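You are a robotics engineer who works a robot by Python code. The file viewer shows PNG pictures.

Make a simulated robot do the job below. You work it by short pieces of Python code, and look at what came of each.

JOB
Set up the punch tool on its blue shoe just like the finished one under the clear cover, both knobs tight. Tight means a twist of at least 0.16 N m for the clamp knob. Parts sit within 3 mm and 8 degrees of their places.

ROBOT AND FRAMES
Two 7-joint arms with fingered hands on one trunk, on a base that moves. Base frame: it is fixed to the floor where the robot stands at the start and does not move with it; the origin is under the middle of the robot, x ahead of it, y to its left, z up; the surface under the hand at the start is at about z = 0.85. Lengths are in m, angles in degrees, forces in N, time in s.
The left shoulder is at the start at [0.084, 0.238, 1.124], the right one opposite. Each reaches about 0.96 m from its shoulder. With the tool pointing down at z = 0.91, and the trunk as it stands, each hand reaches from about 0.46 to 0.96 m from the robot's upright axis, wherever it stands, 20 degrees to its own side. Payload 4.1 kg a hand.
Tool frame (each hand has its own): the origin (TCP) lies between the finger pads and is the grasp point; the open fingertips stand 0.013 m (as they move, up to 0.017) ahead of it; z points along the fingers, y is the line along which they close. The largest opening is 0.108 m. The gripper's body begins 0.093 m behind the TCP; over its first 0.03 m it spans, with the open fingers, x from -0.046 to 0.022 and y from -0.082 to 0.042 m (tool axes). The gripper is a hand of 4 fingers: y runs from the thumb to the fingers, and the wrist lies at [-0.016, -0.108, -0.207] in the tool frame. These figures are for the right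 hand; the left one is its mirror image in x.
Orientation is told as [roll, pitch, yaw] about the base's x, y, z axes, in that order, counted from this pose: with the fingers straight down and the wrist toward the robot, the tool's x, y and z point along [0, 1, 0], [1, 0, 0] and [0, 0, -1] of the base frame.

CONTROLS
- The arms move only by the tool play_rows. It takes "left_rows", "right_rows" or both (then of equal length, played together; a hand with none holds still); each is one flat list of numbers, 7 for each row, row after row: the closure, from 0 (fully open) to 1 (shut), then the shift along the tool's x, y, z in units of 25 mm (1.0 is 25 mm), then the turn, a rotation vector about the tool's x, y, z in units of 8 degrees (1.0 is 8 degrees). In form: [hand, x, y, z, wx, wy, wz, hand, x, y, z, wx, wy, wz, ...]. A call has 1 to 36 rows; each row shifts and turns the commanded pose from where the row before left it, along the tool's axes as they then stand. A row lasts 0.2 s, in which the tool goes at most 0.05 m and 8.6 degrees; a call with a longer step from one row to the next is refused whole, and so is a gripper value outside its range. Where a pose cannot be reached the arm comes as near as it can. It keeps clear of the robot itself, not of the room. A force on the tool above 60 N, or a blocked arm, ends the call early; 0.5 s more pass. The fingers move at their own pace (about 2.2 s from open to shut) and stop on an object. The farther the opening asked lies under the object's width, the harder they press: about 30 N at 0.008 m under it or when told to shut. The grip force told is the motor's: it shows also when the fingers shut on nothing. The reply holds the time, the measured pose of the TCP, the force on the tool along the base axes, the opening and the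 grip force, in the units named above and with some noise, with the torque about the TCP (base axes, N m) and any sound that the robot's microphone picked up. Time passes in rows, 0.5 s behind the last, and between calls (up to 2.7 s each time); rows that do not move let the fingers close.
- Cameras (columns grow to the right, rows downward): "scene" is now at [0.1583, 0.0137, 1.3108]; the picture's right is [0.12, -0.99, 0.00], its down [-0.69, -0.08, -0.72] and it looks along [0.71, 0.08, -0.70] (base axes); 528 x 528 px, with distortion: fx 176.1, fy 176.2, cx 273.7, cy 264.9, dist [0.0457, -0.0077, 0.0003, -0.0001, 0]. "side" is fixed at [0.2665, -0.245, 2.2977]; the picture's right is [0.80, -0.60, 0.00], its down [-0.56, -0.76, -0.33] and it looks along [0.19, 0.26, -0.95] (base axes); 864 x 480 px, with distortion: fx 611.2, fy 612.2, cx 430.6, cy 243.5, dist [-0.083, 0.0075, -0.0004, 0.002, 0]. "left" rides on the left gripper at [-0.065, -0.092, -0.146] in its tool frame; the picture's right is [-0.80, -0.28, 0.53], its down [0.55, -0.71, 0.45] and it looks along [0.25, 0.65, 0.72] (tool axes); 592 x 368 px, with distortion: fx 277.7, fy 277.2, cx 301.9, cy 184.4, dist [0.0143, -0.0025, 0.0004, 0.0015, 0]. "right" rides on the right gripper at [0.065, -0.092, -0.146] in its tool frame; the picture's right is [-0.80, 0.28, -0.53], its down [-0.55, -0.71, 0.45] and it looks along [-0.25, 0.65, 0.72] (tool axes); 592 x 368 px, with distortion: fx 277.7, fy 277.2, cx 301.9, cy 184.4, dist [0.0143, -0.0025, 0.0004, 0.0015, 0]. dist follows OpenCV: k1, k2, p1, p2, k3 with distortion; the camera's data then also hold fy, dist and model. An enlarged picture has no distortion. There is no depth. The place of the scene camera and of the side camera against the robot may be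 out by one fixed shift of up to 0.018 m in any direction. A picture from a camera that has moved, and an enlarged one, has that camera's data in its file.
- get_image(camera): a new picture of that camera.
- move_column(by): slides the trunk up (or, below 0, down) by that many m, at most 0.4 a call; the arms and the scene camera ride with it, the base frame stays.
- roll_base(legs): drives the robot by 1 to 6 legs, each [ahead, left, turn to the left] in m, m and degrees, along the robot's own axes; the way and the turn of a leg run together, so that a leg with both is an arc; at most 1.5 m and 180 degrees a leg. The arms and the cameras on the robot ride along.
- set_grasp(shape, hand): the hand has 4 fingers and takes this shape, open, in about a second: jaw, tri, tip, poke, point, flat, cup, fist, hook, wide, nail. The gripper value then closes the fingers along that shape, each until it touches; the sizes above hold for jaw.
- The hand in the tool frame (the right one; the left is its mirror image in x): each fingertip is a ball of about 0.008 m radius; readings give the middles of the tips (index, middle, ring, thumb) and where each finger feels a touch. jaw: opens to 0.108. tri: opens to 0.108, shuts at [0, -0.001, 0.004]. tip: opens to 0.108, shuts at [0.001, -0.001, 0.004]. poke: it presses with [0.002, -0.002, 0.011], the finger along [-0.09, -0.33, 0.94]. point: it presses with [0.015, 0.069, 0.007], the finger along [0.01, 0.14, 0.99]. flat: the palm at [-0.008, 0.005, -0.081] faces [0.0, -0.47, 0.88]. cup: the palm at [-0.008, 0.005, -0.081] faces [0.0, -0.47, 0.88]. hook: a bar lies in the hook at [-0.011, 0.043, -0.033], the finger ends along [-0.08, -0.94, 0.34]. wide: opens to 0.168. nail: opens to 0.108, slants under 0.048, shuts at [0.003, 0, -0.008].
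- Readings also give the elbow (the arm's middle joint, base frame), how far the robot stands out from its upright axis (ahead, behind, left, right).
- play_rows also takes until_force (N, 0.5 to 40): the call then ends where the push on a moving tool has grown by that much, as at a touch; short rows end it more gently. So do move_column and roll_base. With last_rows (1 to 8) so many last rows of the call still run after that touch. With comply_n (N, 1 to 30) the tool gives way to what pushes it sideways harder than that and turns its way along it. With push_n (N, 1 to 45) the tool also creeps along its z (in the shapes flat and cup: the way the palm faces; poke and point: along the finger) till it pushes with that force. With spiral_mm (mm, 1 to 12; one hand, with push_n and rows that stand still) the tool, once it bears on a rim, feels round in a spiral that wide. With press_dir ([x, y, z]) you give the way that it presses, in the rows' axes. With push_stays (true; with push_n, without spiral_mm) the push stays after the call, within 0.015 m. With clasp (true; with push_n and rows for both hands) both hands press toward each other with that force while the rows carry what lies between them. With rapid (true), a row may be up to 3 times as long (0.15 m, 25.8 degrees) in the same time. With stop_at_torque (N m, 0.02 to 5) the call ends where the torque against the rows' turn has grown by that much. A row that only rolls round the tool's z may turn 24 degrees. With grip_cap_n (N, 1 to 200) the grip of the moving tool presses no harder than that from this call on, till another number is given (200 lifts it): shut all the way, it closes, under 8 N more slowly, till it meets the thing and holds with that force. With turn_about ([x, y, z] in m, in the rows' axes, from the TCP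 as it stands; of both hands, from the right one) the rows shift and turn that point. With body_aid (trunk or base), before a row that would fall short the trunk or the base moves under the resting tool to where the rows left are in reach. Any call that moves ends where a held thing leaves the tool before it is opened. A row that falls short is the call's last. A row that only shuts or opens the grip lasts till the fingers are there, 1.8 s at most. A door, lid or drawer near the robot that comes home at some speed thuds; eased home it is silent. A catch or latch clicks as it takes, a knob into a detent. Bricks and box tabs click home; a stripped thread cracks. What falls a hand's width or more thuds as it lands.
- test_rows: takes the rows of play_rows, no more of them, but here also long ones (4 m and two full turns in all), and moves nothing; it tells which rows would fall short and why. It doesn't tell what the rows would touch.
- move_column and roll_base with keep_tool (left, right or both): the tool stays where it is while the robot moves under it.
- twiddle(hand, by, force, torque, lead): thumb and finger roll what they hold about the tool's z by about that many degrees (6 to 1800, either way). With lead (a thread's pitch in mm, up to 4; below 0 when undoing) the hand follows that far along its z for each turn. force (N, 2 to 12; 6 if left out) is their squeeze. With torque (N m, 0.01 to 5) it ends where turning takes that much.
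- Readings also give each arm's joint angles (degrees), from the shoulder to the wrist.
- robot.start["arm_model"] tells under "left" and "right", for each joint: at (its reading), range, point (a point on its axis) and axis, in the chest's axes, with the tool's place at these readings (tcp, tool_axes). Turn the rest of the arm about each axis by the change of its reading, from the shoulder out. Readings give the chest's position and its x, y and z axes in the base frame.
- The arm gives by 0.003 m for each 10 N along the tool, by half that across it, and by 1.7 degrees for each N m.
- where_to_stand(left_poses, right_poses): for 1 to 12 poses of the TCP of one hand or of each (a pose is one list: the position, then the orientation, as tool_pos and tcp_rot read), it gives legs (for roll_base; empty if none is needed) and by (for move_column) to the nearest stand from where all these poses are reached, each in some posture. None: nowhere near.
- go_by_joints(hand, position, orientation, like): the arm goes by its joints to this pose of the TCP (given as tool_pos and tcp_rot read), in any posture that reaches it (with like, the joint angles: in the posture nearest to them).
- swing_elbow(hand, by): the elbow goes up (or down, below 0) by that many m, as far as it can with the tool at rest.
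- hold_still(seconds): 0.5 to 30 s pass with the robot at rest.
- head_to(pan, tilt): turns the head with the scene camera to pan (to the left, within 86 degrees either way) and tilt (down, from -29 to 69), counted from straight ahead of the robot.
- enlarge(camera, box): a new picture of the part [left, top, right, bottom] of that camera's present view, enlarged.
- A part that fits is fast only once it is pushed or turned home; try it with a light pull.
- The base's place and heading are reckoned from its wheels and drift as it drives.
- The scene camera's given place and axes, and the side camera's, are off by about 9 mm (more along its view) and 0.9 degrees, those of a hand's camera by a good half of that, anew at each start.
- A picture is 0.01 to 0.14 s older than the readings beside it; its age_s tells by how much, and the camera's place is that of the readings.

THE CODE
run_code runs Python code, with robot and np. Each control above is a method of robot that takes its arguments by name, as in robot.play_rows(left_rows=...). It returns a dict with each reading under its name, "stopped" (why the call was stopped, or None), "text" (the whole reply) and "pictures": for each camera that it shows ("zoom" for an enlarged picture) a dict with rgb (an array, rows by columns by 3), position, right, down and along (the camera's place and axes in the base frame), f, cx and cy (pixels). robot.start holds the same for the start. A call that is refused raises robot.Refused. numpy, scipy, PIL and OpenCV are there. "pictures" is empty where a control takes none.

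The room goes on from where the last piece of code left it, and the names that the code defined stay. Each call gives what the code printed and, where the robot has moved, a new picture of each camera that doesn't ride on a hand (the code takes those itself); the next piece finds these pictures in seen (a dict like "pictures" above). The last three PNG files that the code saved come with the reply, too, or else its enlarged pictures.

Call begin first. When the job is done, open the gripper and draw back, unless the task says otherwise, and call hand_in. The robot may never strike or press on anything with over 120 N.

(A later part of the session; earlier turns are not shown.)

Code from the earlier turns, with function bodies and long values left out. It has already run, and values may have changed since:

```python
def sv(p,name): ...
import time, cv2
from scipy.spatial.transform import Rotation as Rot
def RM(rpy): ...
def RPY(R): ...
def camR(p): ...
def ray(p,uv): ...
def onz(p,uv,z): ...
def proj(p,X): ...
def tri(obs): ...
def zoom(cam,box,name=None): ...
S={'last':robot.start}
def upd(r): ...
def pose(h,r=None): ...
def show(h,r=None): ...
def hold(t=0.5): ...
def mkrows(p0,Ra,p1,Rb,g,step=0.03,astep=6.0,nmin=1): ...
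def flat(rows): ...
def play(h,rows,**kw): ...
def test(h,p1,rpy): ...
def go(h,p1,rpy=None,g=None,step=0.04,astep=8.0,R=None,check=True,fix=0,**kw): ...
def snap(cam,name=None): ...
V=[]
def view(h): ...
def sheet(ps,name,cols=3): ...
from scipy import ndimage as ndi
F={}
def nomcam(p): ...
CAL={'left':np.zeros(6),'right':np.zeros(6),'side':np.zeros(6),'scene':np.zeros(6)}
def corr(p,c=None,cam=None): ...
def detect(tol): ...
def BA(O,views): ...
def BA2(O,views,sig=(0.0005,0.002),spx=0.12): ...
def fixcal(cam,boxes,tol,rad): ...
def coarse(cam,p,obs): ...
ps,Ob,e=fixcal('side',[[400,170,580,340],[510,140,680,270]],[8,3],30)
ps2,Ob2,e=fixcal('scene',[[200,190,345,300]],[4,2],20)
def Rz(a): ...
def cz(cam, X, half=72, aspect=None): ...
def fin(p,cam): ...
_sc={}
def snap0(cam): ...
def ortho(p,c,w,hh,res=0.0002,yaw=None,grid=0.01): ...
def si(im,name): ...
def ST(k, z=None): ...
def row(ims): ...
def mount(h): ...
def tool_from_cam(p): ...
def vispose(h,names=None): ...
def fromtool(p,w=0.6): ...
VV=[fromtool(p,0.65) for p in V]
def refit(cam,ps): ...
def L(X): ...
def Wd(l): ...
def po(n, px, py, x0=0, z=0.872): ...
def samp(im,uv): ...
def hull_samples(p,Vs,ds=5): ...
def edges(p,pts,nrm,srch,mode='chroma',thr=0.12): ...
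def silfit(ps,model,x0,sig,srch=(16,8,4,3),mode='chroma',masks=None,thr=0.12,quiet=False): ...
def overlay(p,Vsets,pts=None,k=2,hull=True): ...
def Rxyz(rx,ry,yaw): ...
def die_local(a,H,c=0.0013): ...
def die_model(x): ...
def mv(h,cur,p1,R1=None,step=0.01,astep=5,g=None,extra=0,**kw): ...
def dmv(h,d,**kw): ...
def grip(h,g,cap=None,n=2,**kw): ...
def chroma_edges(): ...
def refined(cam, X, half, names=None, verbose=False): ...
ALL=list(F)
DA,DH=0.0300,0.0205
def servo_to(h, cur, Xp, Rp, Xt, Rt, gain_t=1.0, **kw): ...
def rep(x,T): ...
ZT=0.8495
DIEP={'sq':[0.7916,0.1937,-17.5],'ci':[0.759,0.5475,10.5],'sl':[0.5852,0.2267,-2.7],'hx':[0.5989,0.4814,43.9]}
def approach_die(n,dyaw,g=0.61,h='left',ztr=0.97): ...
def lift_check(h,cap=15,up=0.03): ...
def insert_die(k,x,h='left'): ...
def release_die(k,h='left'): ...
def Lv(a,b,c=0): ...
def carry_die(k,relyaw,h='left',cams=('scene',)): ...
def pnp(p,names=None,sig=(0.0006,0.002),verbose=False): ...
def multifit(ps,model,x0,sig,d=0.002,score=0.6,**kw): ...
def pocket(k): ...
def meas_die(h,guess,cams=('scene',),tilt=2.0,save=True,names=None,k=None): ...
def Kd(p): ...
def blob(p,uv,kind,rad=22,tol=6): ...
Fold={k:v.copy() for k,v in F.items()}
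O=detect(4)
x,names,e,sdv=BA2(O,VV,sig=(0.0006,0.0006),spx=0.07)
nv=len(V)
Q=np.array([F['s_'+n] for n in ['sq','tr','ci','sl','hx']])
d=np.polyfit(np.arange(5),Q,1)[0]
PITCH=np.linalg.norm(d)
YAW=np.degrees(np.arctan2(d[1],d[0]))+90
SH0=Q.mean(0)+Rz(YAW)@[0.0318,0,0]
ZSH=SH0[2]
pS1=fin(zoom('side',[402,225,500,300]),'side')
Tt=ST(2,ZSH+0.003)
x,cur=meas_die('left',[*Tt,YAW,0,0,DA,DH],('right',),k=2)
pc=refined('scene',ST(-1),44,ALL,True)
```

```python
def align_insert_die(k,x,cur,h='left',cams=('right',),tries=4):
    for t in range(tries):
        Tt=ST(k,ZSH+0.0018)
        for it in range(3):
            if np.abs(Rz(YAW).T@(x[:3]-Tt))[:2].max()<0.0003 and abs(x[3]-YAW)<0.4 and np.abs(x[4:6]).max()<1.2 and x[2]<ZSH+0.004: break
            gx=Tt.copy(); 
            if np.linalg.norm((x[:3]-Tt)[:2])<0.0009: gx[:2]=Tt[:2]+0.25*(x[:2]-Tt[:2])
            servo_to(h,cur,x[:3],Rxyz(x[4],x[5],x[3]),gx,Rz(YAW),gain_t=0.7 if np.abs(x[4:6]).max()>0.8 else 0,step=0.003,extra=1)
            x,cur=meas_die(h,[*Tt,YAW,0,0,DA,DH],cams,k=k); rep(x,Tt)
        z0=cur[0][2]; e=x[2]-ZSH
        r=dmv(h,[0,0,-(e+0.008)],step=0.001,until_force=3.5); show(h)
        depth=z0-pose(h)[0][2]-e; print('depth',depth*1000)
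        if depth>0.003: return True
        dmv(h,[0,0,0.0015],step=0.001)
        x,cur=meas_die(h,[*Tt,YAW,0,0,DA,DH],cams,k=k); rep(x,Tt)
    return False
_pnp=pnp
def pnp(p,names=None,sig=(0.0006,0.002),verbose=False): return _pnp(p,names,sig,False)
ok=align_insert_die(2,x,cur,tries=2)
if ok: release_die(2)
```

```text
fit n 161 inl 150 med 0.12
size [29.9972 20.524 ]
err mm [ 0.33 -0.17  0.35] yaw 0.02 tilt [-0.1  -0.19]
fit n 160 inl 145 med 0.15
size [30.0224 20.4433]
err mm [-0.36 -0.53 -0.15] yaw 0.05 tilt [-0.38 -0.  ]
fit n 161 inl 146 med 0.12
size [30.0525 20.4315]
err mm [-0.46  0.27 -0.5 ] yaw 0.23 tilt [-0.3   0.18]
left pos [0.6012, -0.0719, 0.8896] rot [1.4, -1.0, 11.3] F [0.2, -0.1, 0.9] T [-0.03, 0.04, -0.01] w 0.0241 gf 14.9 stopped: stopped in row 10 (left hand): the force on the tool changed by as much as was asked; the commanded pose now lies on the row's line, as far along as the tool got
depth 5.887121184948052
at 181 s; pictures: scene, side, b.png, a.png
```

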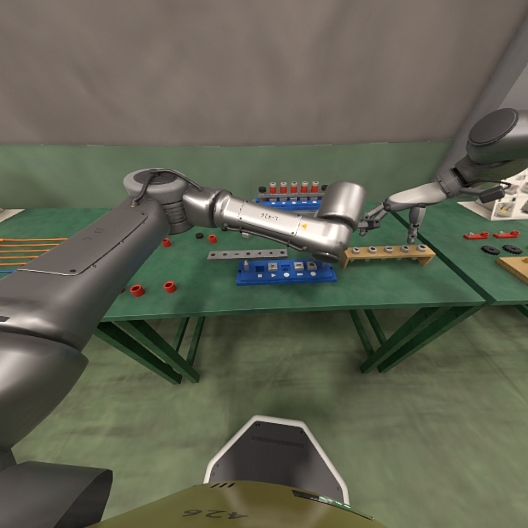

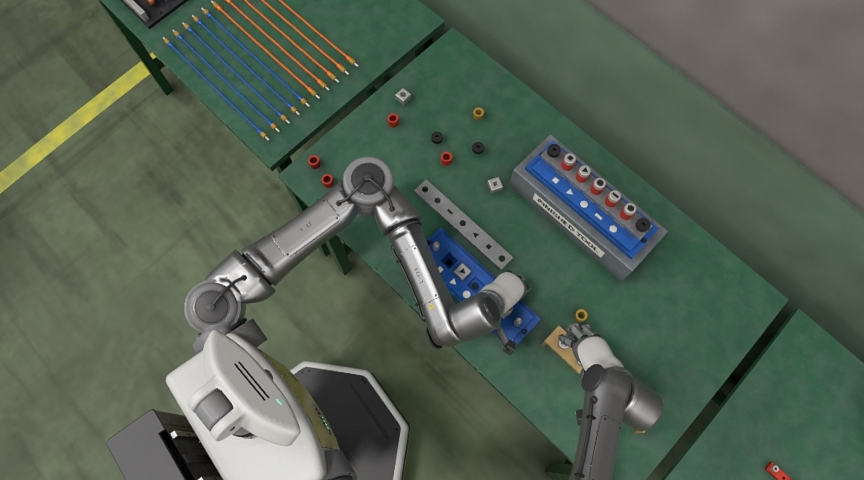

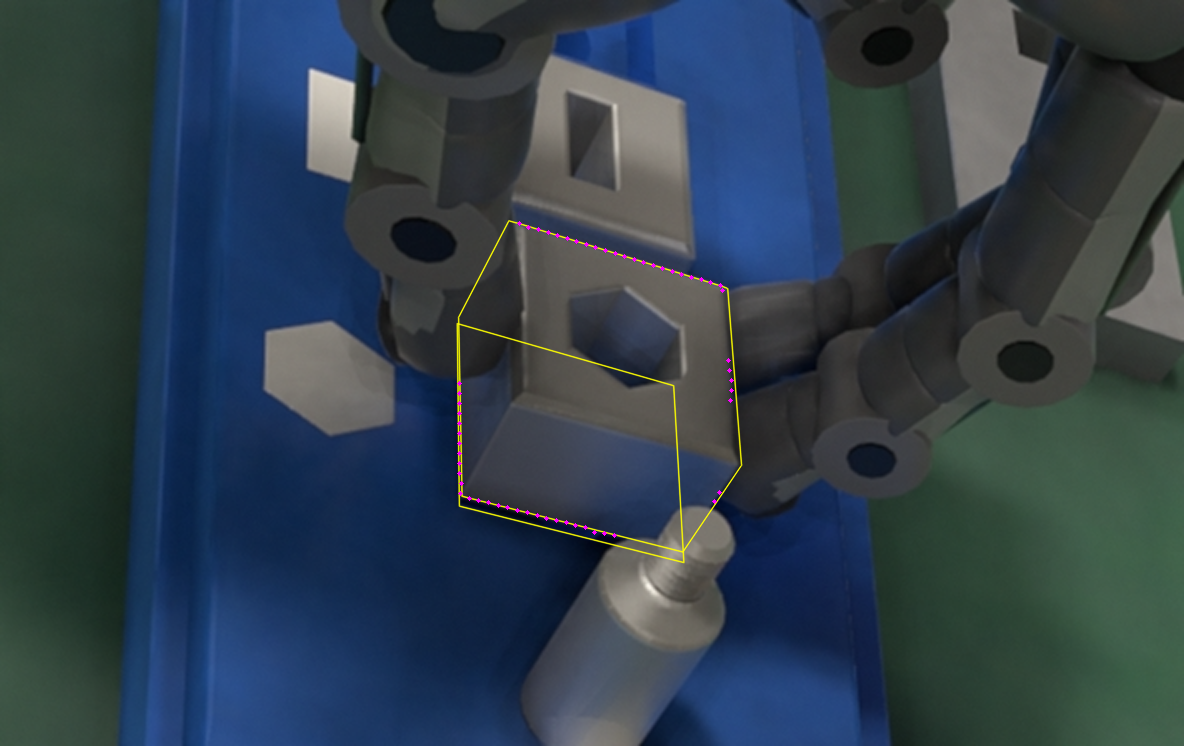

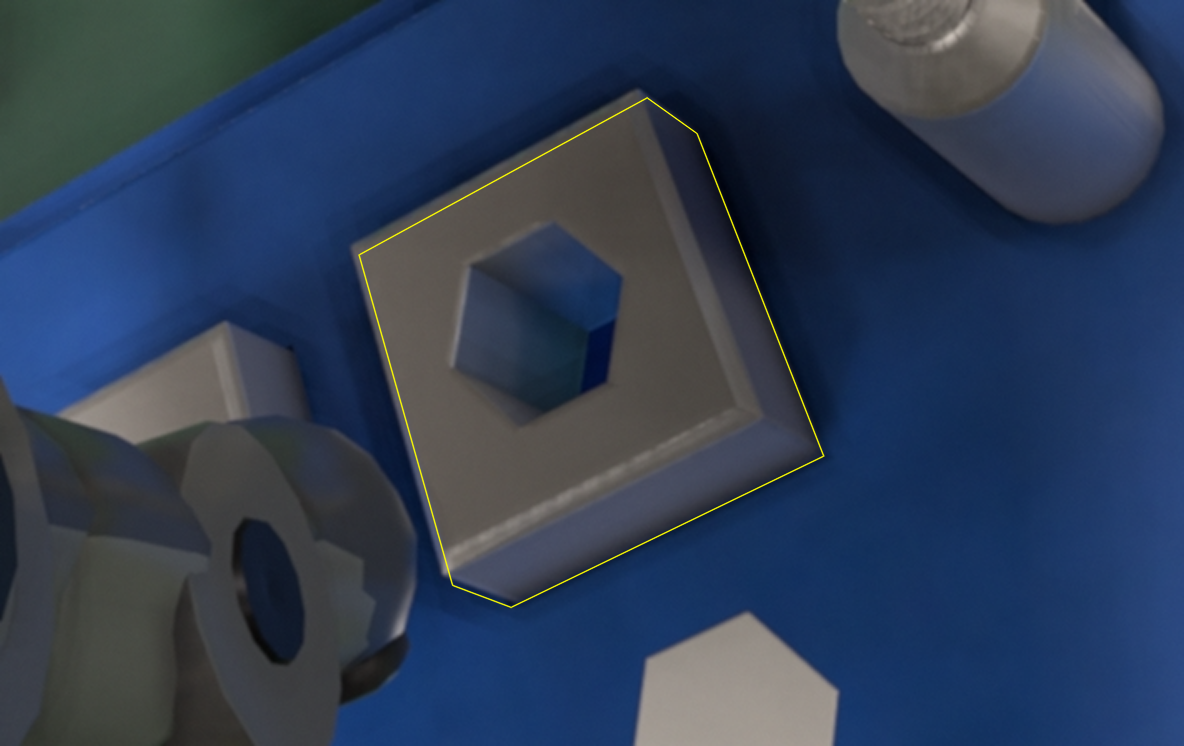

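```python
go('left',[0.60,-0.07,0.99],[0,0,YAW])
go('left',[0.62,0.30,0.99],[0,0,YAW])
x=approach_die('ci',0); snap('left','b.png')
```

```text
fit n 145 inl 143 med 0.2
[ 0.7598  0.5497  0.8501 10.5118]
fit n 154 inl 150 med 0.17
[ 0.7587  0.5493  0.8496 10.2897]
fit n 142 inl 139 med 0.1
die top in tool [ 0.7  0.  -1.6] dyaw 0.05180304575116779
left pos [0.7595, 0.548, 0.869] rot [-0.2, -0.1, 10.3] F [0.9, 0.4, -0.5] T [0.02, 0.0, -0.01] w 0.0428 gf 0.1 stopped: None
at 194 s; pictures: scene, side, a.png, b.png
```

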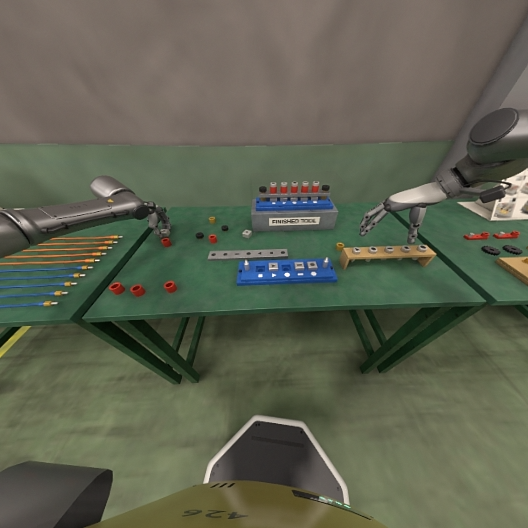

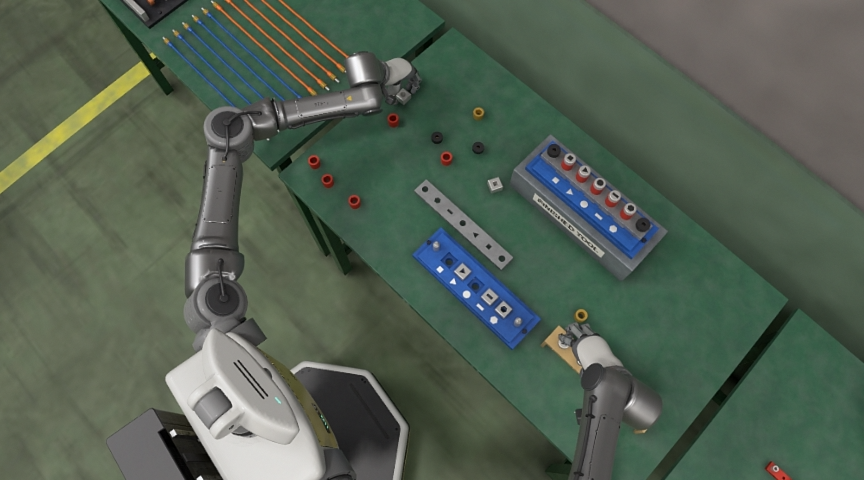

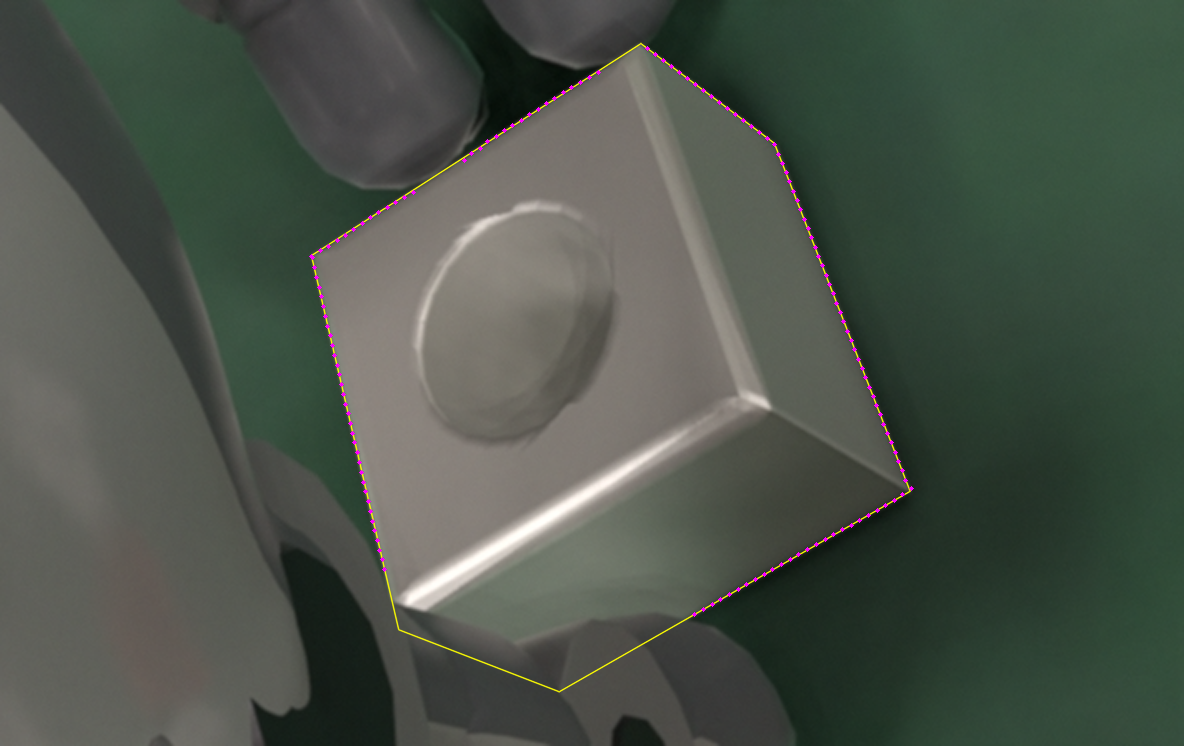

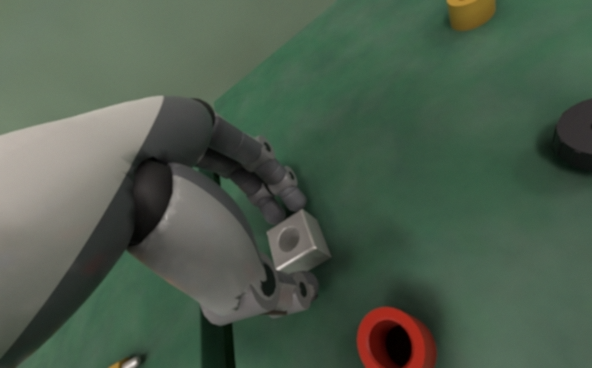

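```python
lift_check('left')
x,cur=carry_die(0,0,cams=('right',))
```

```text
[[-0.0103, 0.0125, 0.0044], [0.0098, 0.0132, 0.0052], None, [0.0013, -0.0169, 0.0033]]
left pos [0.7594, 0.5482, 0.8691] rot [-0.2, -0.1, 10.3] F [-0.7, -1.2, 0.3] T [0.04, -0.03, 0.01] w 0.0235 gf 15.1 stopped: None
mean F [-0.13, -0.22, -1.45] w 0.0225
fit n 150 inl 147 med 0.14
size [29.8953 20.8962]
err mm [-2.5  -1.13 17.22] yaw -0.34 tilt [-0.63  0.87]
at 205 s; pictures: scene, side, a.png, b.png
```

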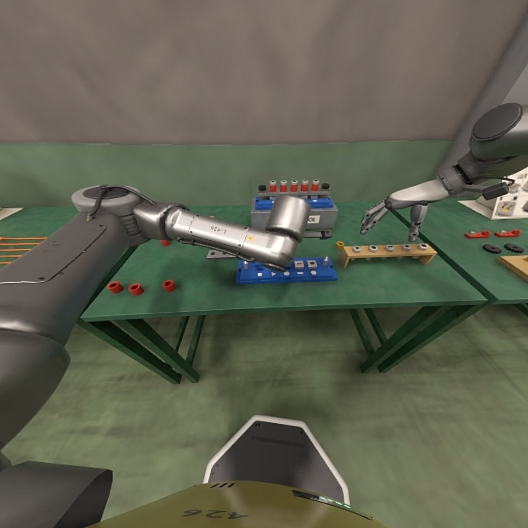

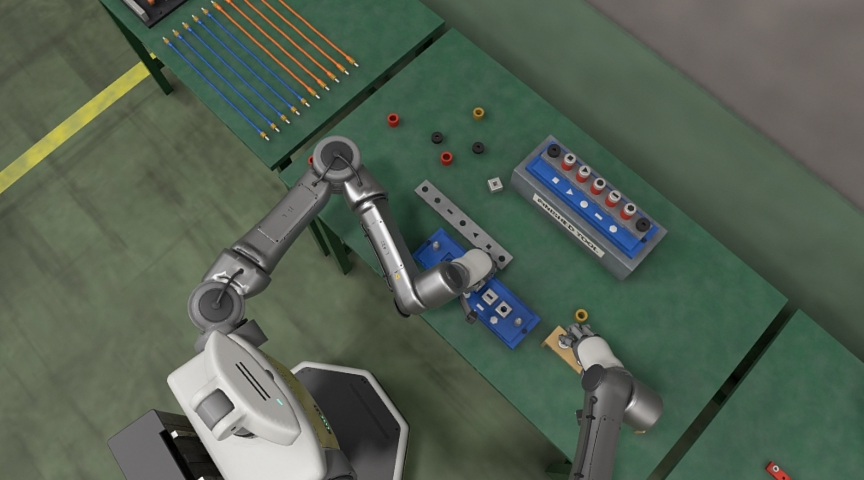

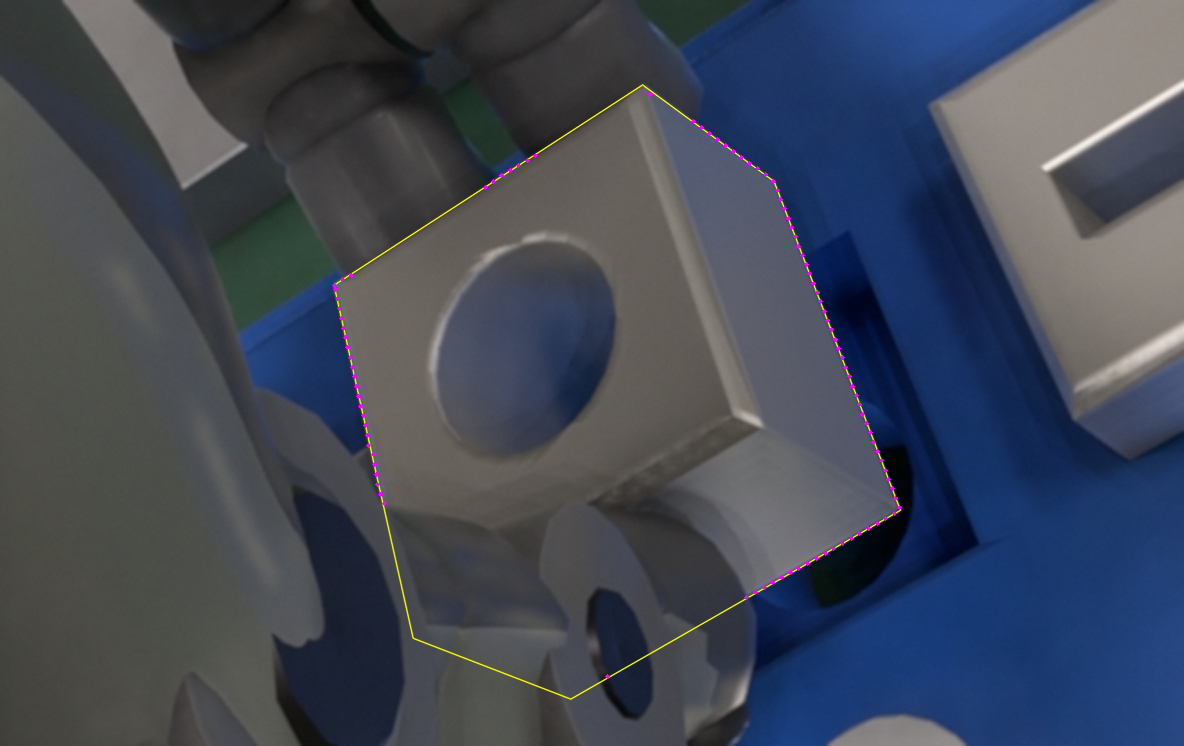

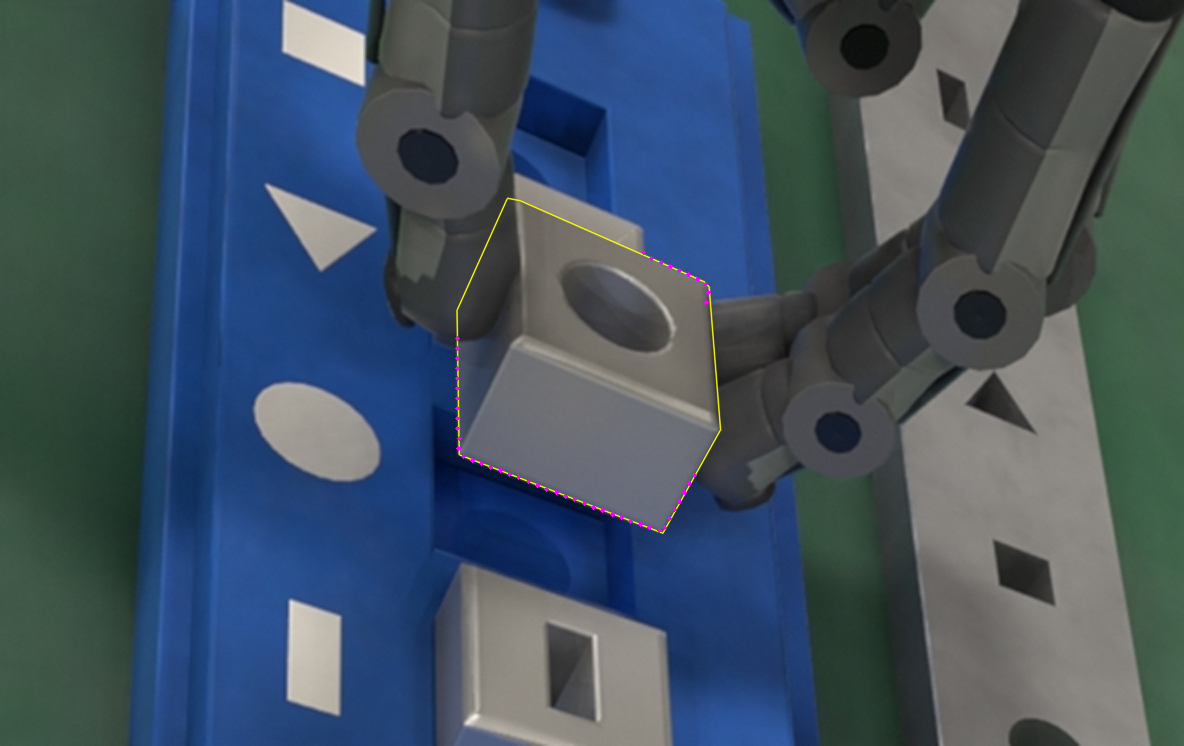

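```python
ok=align_insert_die(0,x,cur,tries=3)
if ok: release_die(0)
```

```text
fit n 149 inl 132 med 0.21
size [29.8648 20.9285]
err mm [-0.28  0.92 -0.12] yaw 0.13 tilt [-0.91  0.37]
fit n 152 inl 137 med 0.16
size [29.7748 20.9193]
err mm [-0.24  0.    0.11] yaw 0.36 tilt [ 0.48 -0.72]
left pos [0.589, 0.0143, 0.889] rot [0.9, -1.0, 8.8] F [-0.8, 1.3, -0.4] T [-0.02, 0.01, 0.01] w 0.0223 gf 14.7 stopped: stopped in row 10 (left hand): the force on the tool changed by as much as was asked; the commanded pose now lies on the row's line, as far along as the tool got
depth 5.872615371585566
at 213 s; pictures: scene, side, b.png, a.png
```

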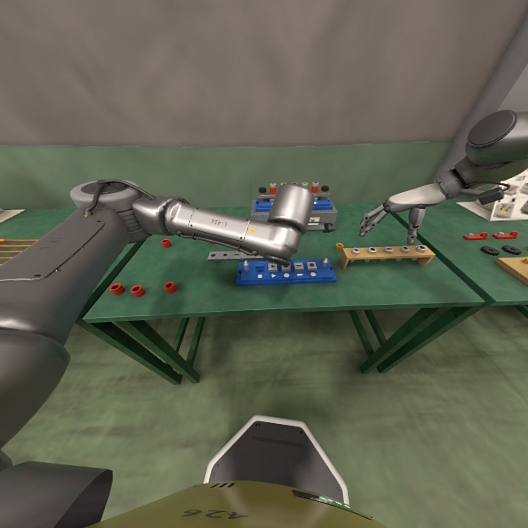

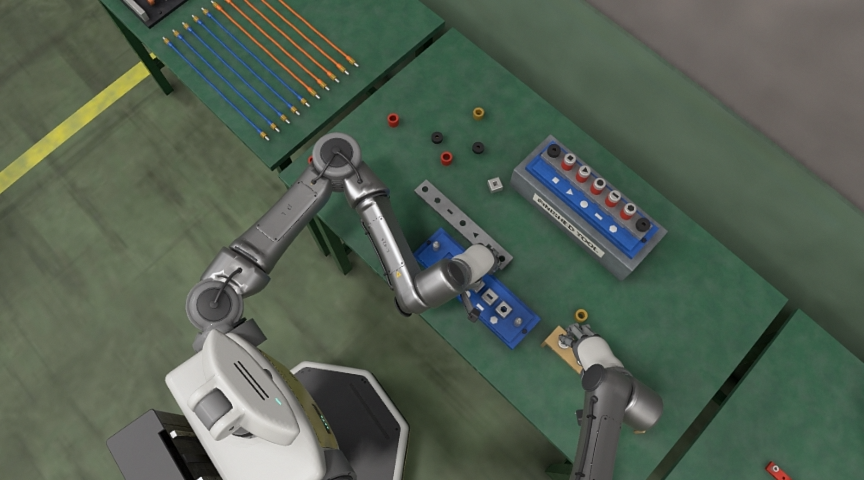

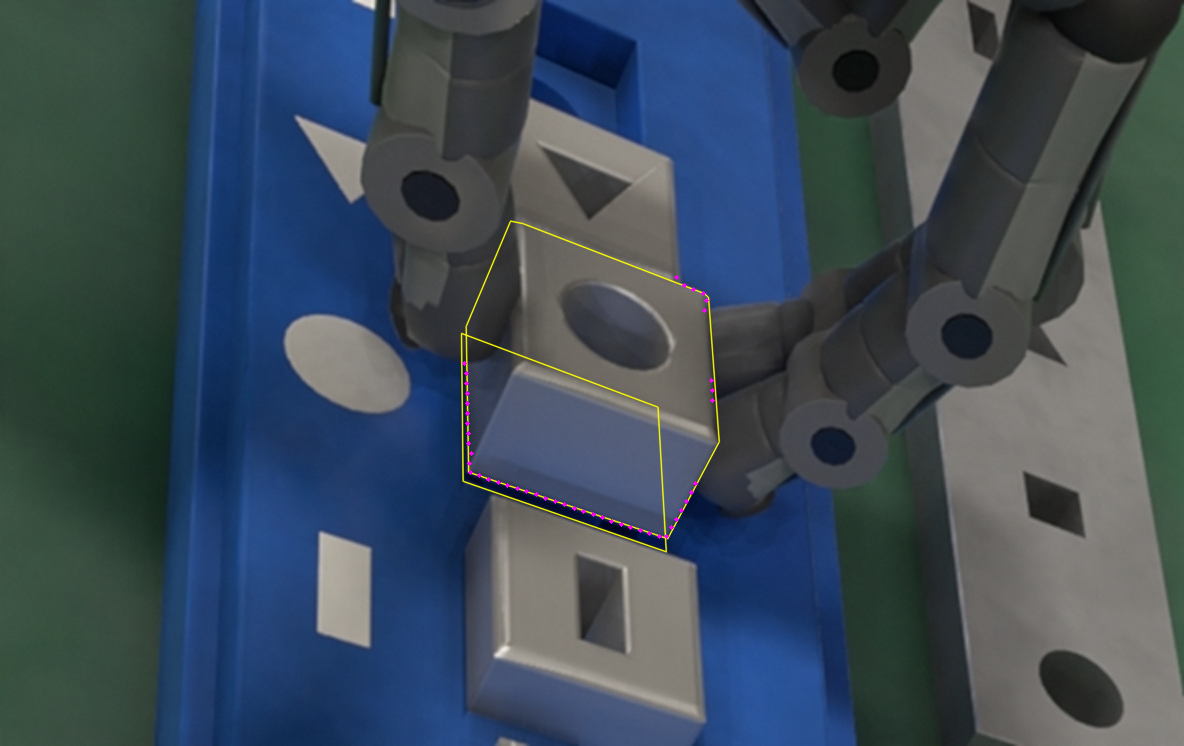

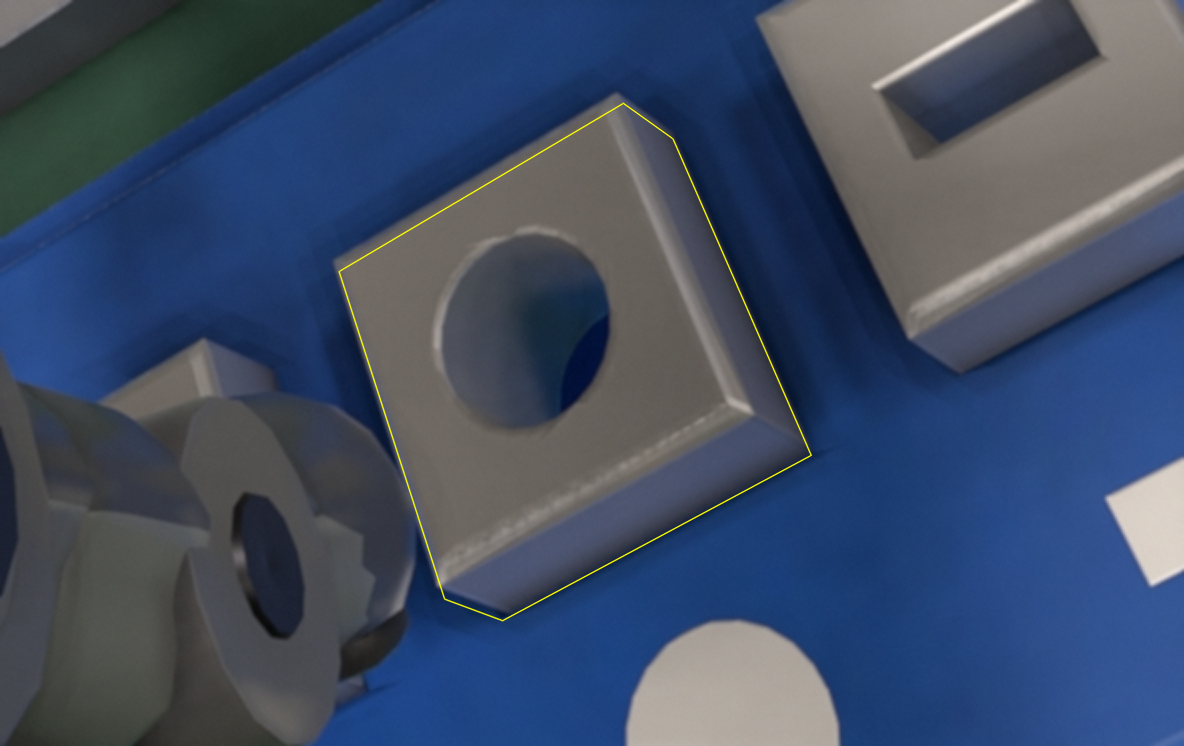

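```python
def hand_spheres(h,op=0.045):
    d=(op-0.048)/2; s=[]
    for x_ in(-0.010,0.010):
        s+=[(x_,0.032+d,0.003,0.011),(x_,0.040+d*.8,-0.018,0.012),(x_*1.1,0.047+d*.5,-0.045,0.013),(x_*1.1,0.033,-0.09,0.014)]
    s+=[(0.028,0.02,-0.06,0.012),(0.028,-0.005,-0.06,0.011),(0.032,0.03,-0.09,0.014),(0.03,0.035,-0.06,0.012)]
    s+=[(0.003,-0.032-d,0.003,0.011),(0.003,-0.043-d*.8,-0.02,0.013),(0.003,-0.05-d*.5,-0.05,0.016),(0.002,-0.04,-0.085,0.024)]
    for x_ in(0.0,0.024):
        s+=[(x_,0.02,-0.11,0.025),(x_,-0.015,-0.125,0.026),(x_,-0.05,-0.145,0.028)]
    s+=[(0.016,-0.078,-0.168,0.048),(0.016,-0.108,-0.207,0.06),(0.016,-0.14,-0.25,0.065),(-0.068,-0.10,-0.155,0.03),(-0.04,-0.09,-0.17,0.02)]
    s=np.array(s)
    if h=='right': s[:,0]*=-1
    return s
COVER=(np.array([0.258,-0.245,0.84]),np.array([0.398,0.125,1.065]))
def clear(h,p,R,box=COVER,op=0.045):
    s=hand_spheres(h,op); W=s[:,:3]@R.T+p; Lc=(W-[SH0[0],SH0[1],0])@Rz(YAW)
    d=np.linalg.norm(np.maximum(0,np.maximum(box[0]-Lc,Lc-box[1])),axis=1)-s[:,3]
    return round(d.min(),4),int(d.argmin())
X=np.array([0.7916,0.1937,0.868]); print(L(X))
for tilt in [0,10,13,16]:
    Rg=RM([0,0,-107.5])@Rot.from_euler('y',tilt,degrees=True).as_matrix()
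    print(tilt,Rg[:,2],clear('left',X,Rg),clear('left',X+[0,0,0.1],Rg))
Aax=Rz(-17.5)@[1,0,0]
print(clear('left',X-0.06*Aax,RM([0,0,-17.5])))
```

```text
[0.2295 0.1478 0.868 ]
0 [ 0.  0. -1.] (np.float64(-0.0093), 19) (np.float64(-0.0046), 19)
10 [ 0.1656 -0.0522 -0.9848] (np.float64(0.0083), 19) (np.float64(0.0098), 8)
13 [ 0.2145 -0.0676 -0.9744] (np.float64(0.0129), 8) (np.float64(0.0129), 8)
16 [ 0.2629 -0.0829 -0.9613] (np.float64(0.0159), 8) (np.float64(0.0159), 8)
(np.float64(0.0364), 2)
at 213 s; pictures: none, as the robot has not moved
```

```python
Rg=RM([0,0,-107.5])@Rot.from_euler('y',14,degrees=True).as_matrix()
go('left',[0.59,0.02,0.99],[0,0,YAW])
go('left',[0.66,0.24,0.98],[0,0,-50])
go('left',X-0.08*Aax+[0,0,0.09],R=Rg)
go('left',X-0.02*Aax+[0,0,0.05],R=Rg,step=0.01,until_force=5)
go('left',X+[0,0,0.028],R=Rg,step=0.005,until_force=4); show('left')
p=cz('left',X-[0,0,0.008],64)
x=silfit([p],die_model,[X[0],X[1],ZT,-17.5,0,0,DA,DH],[.003,.003,.001,3,0,0,0,0],thr=0.07,srch=(25,16,8,4,3)); cur=tool_from_cam(p); print(x)
si(overlay(p,[die_model(x)],S['fitD'][0][5]),'a.png')
q=cz('scene',X+[0,0,0.05],50); si(cv2.resize(q['rgb'],None,fx=2,fy=2,interpolation=cv2.INTER_CUBIC),'b.png')
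sv(cz('side',X+[0,0,0.03],72),'c.png')
```

```text
left pos [0.7902, 0.1935, 0.8952] rot [14.0, 0.0, -107.6] F [-0.7, 1.3, 0.0] T [-0.05, -0.03, -0.02] w 0.042 gf 0.0 stopped: None
fit n 155 inl 154 med 0.18
[  0.7914   0.1928   0.85   -17.8243   0.       0.       0.03     0.0205]
at 224 s; pictures: scene, side, a.png, b.png, c.png
```

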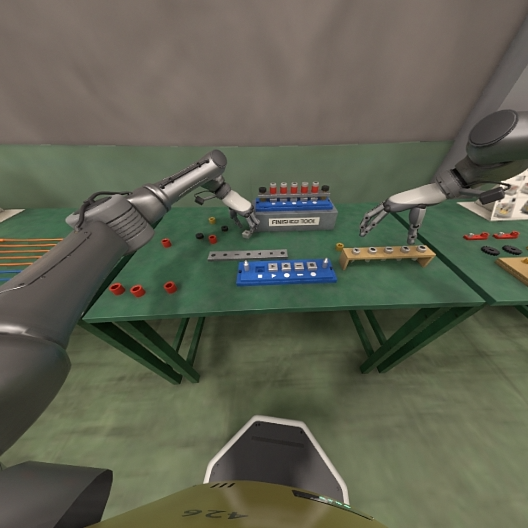

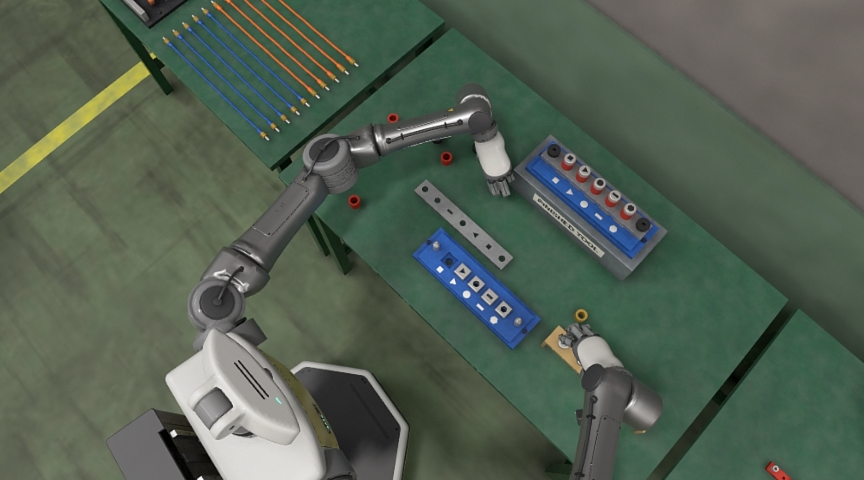

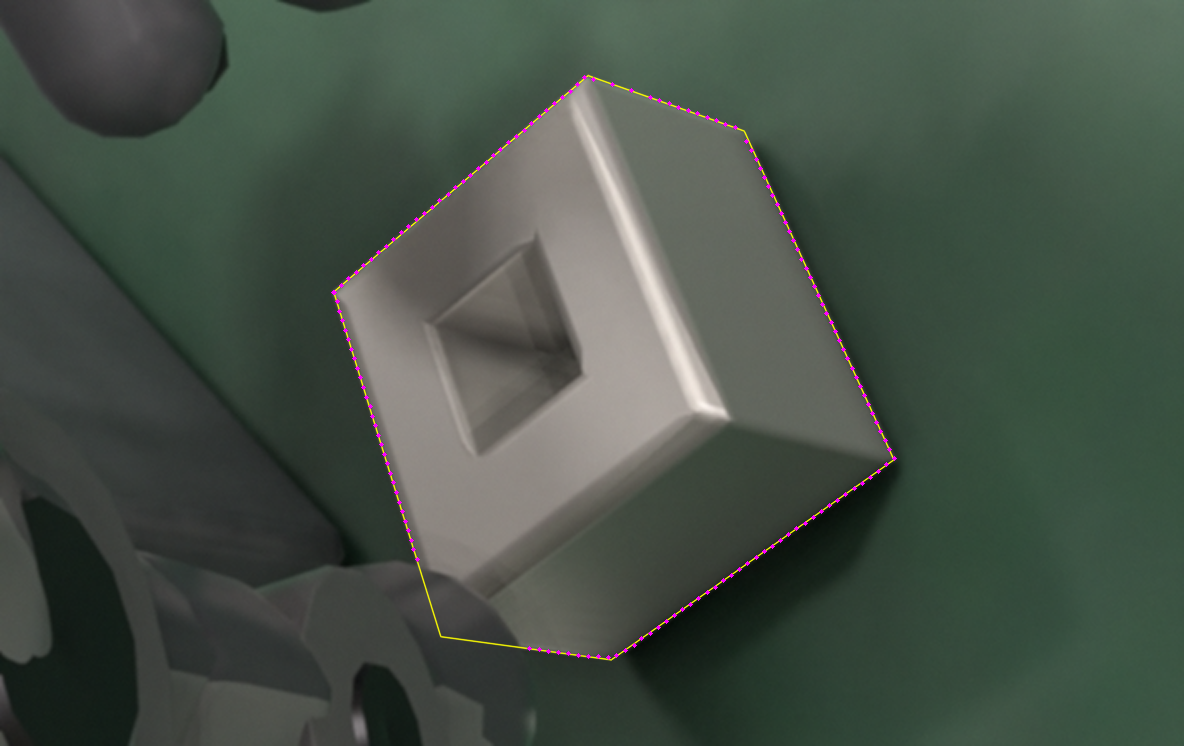

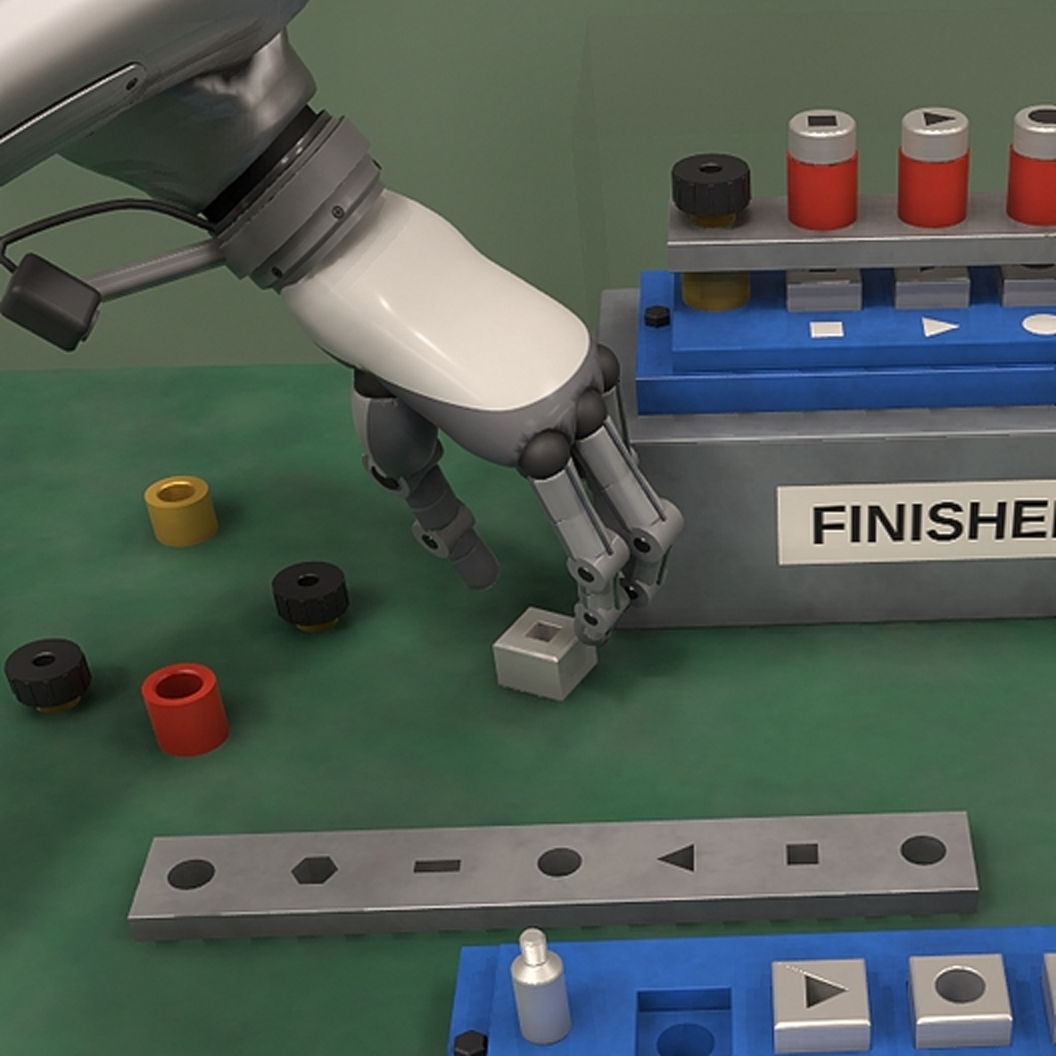

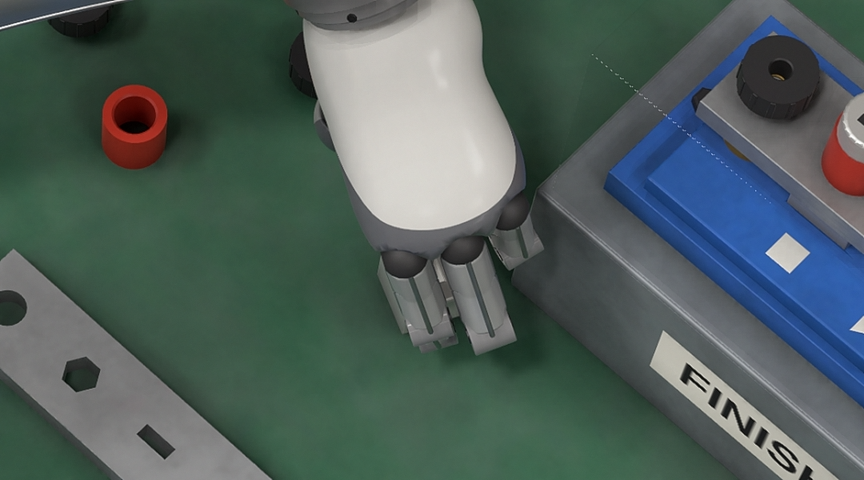

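```python
Rg=RM([0,0,x[3]-90])@Rot.from_euler('y',14,degrees=True).as_matrix()
tg=x[:3]+[0,0,DH-0.006]-Rg@[0,0,0.0037]
r=mv('left',cur,tg,Rg,step=0.003,until_force=3); show('left')
if not r['stopped']:
    lift_check('left',up=0.012)
    dmv('left',-0.06*Aax,step=0.01)
    r=dmv('left',[0,0,-0.016],step=0.0015,until_force=2.5); show('left')
    grip('left',0.61,n=3); dmv('left',[0,0,0.04],step=0.01)
    c=pose('left'); Xn=c[0]+Rg@[0,0,0.0037]
    p=cz('left',[Xn[0],Xn[1],0.86],64)
    x=silfit([p],die_model,[Xn[0],Xn[1],ZT,-17.5,0,0,DA,DH],[.003,.003,.001,3,0,0,0,0],thr=0.07,srch=(25,16,8,4,3)); print(x,L(x[:3]))
    si(overlay(p,[die_model(x)],S['fitD'][0][5]),'a.png')
```

```text
left pos [0.7907, 0.1944, 0.8693] rot [13.9, 0.0, -107.6] F [0.5, 0.2, -0.3] T [-0.02, -0.02, 0.02] w 0.042 gf 0.0 stopped: None
[[-0.0095, 0.0131, 0.0049], [0.0107, 0.0125, 0.0041], None, [0.0012, -0.0165, 0.0033]]
left pos [0.7906, 0.1941, 0.8697] rot [13.9, 0.0, -107.6] F [-0.8, -1.0, -0.4] T [-0.03, 0.01, 0.0] w 0.0231 gf 14.9 stopped: None
mean F [0.07, 0.15, -1.34] w 0.0231
left pos [0.7337, 0.2113, 0.8694] rot [14.0, 0.0, -107.6] F [0.4, -1.0, 0.3] T [0.0, 0.02, -0.03] w 0.0234 gf 15.4 stopped: stopped in row 11 (left hand): the force on the tool changed by as much as was asked; the commanded pose now lies on the row's line, as far along as the tool got
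fit n 155 inl 151 med 0.18
[  0.7341   0.213    0.8508 -19.4792   0.       0.       0.03     0.0205] [0.1755 0.1754 0.8508]
at 237 s; pictures: scene, side, a.png
```

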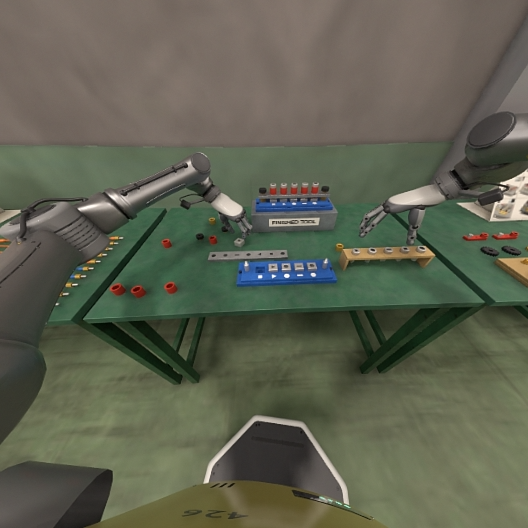

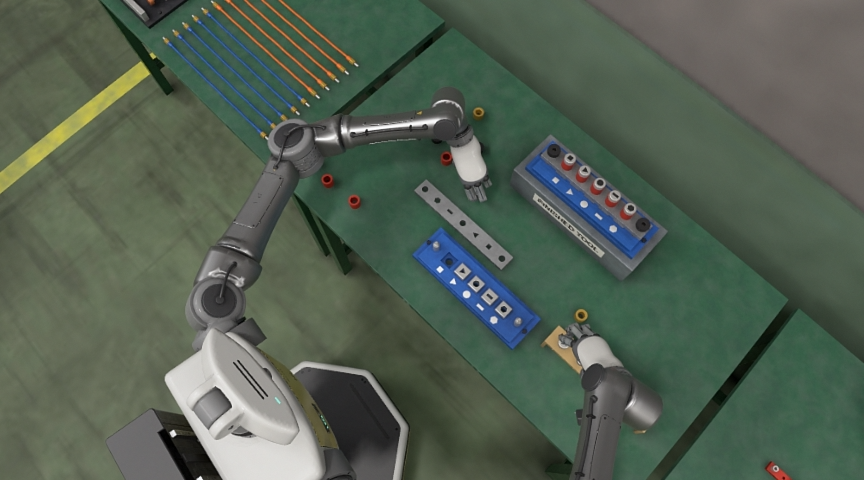

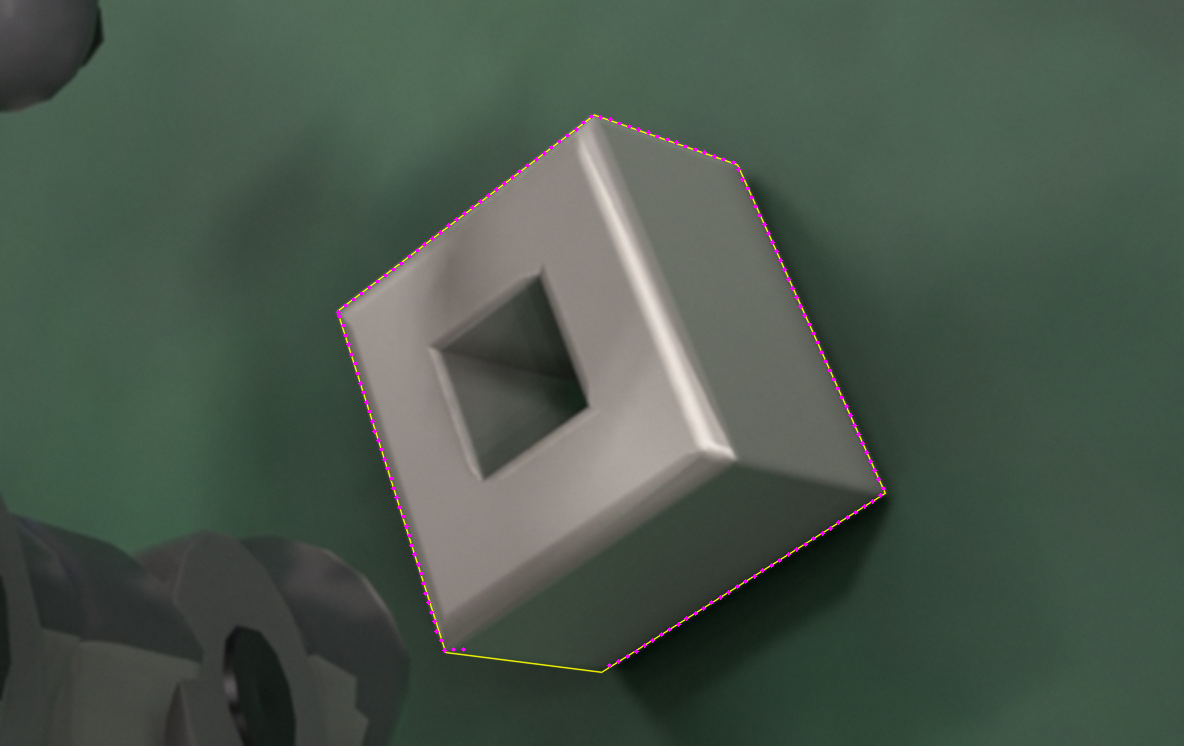

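```python
DIEP['sq']=[x[0],x[1],x[3]]
print(clear('left',np.array([x[0],x[1],0.87]),RM([0,0,x[3]-90])))
x=approach_die('sq',-90,ztr=0.91)
lift_check('left')
go('left',[0.70,0.22,0.97],[0,0,-100])
x,cur=carry_die(-2,0,cams=('right',))
```

```text
(np.float64(0.0489), 19)
fit n 113 inl 110 med 0.19
[  0.7334   0.2127   0.8501 -19.4594]
fit n 104 inl 100 med 0.12
[  0.7333   0.2139   0.8496 -19.5073]
fit n 142 inl 122 med 0.38
die top in tool [-0.   0.2 -1.4] dyaw -89.92577169879695
left pos [0.735, 0.2137, 0.8697] rot [0.0, 0.0, -109.5] F [-0.1, -0.1, 0.6] T [0.0, -0.02, 0.01] w 0.0413 gf 0.1 stopped: None
[[-0.009, 0.0158, 0.0035], [0.0091, 0.0153, 0.0042], None, [0.0012, -0.0149, 0.0029]]
left pos [0.735, 0.2137, 0.8696] rot [0.1, 0.0, -109.5] F [-0.7, 0.0, -0.4] T [-0.01, 0.02, 0.02] w 0.0258 gf 14.9 stopped: None
mean F [-0.25, -0.15, -1.21] w 0.0257
fit n 159 inl 153 med 0.14
size [29.8225 20.9868]
err mm [-0.28 -1.1  16.66] yaw 0.56 tilt [-1.12 -0.63]
at 255 s; pictures: scene, side, a.png, b.png
```

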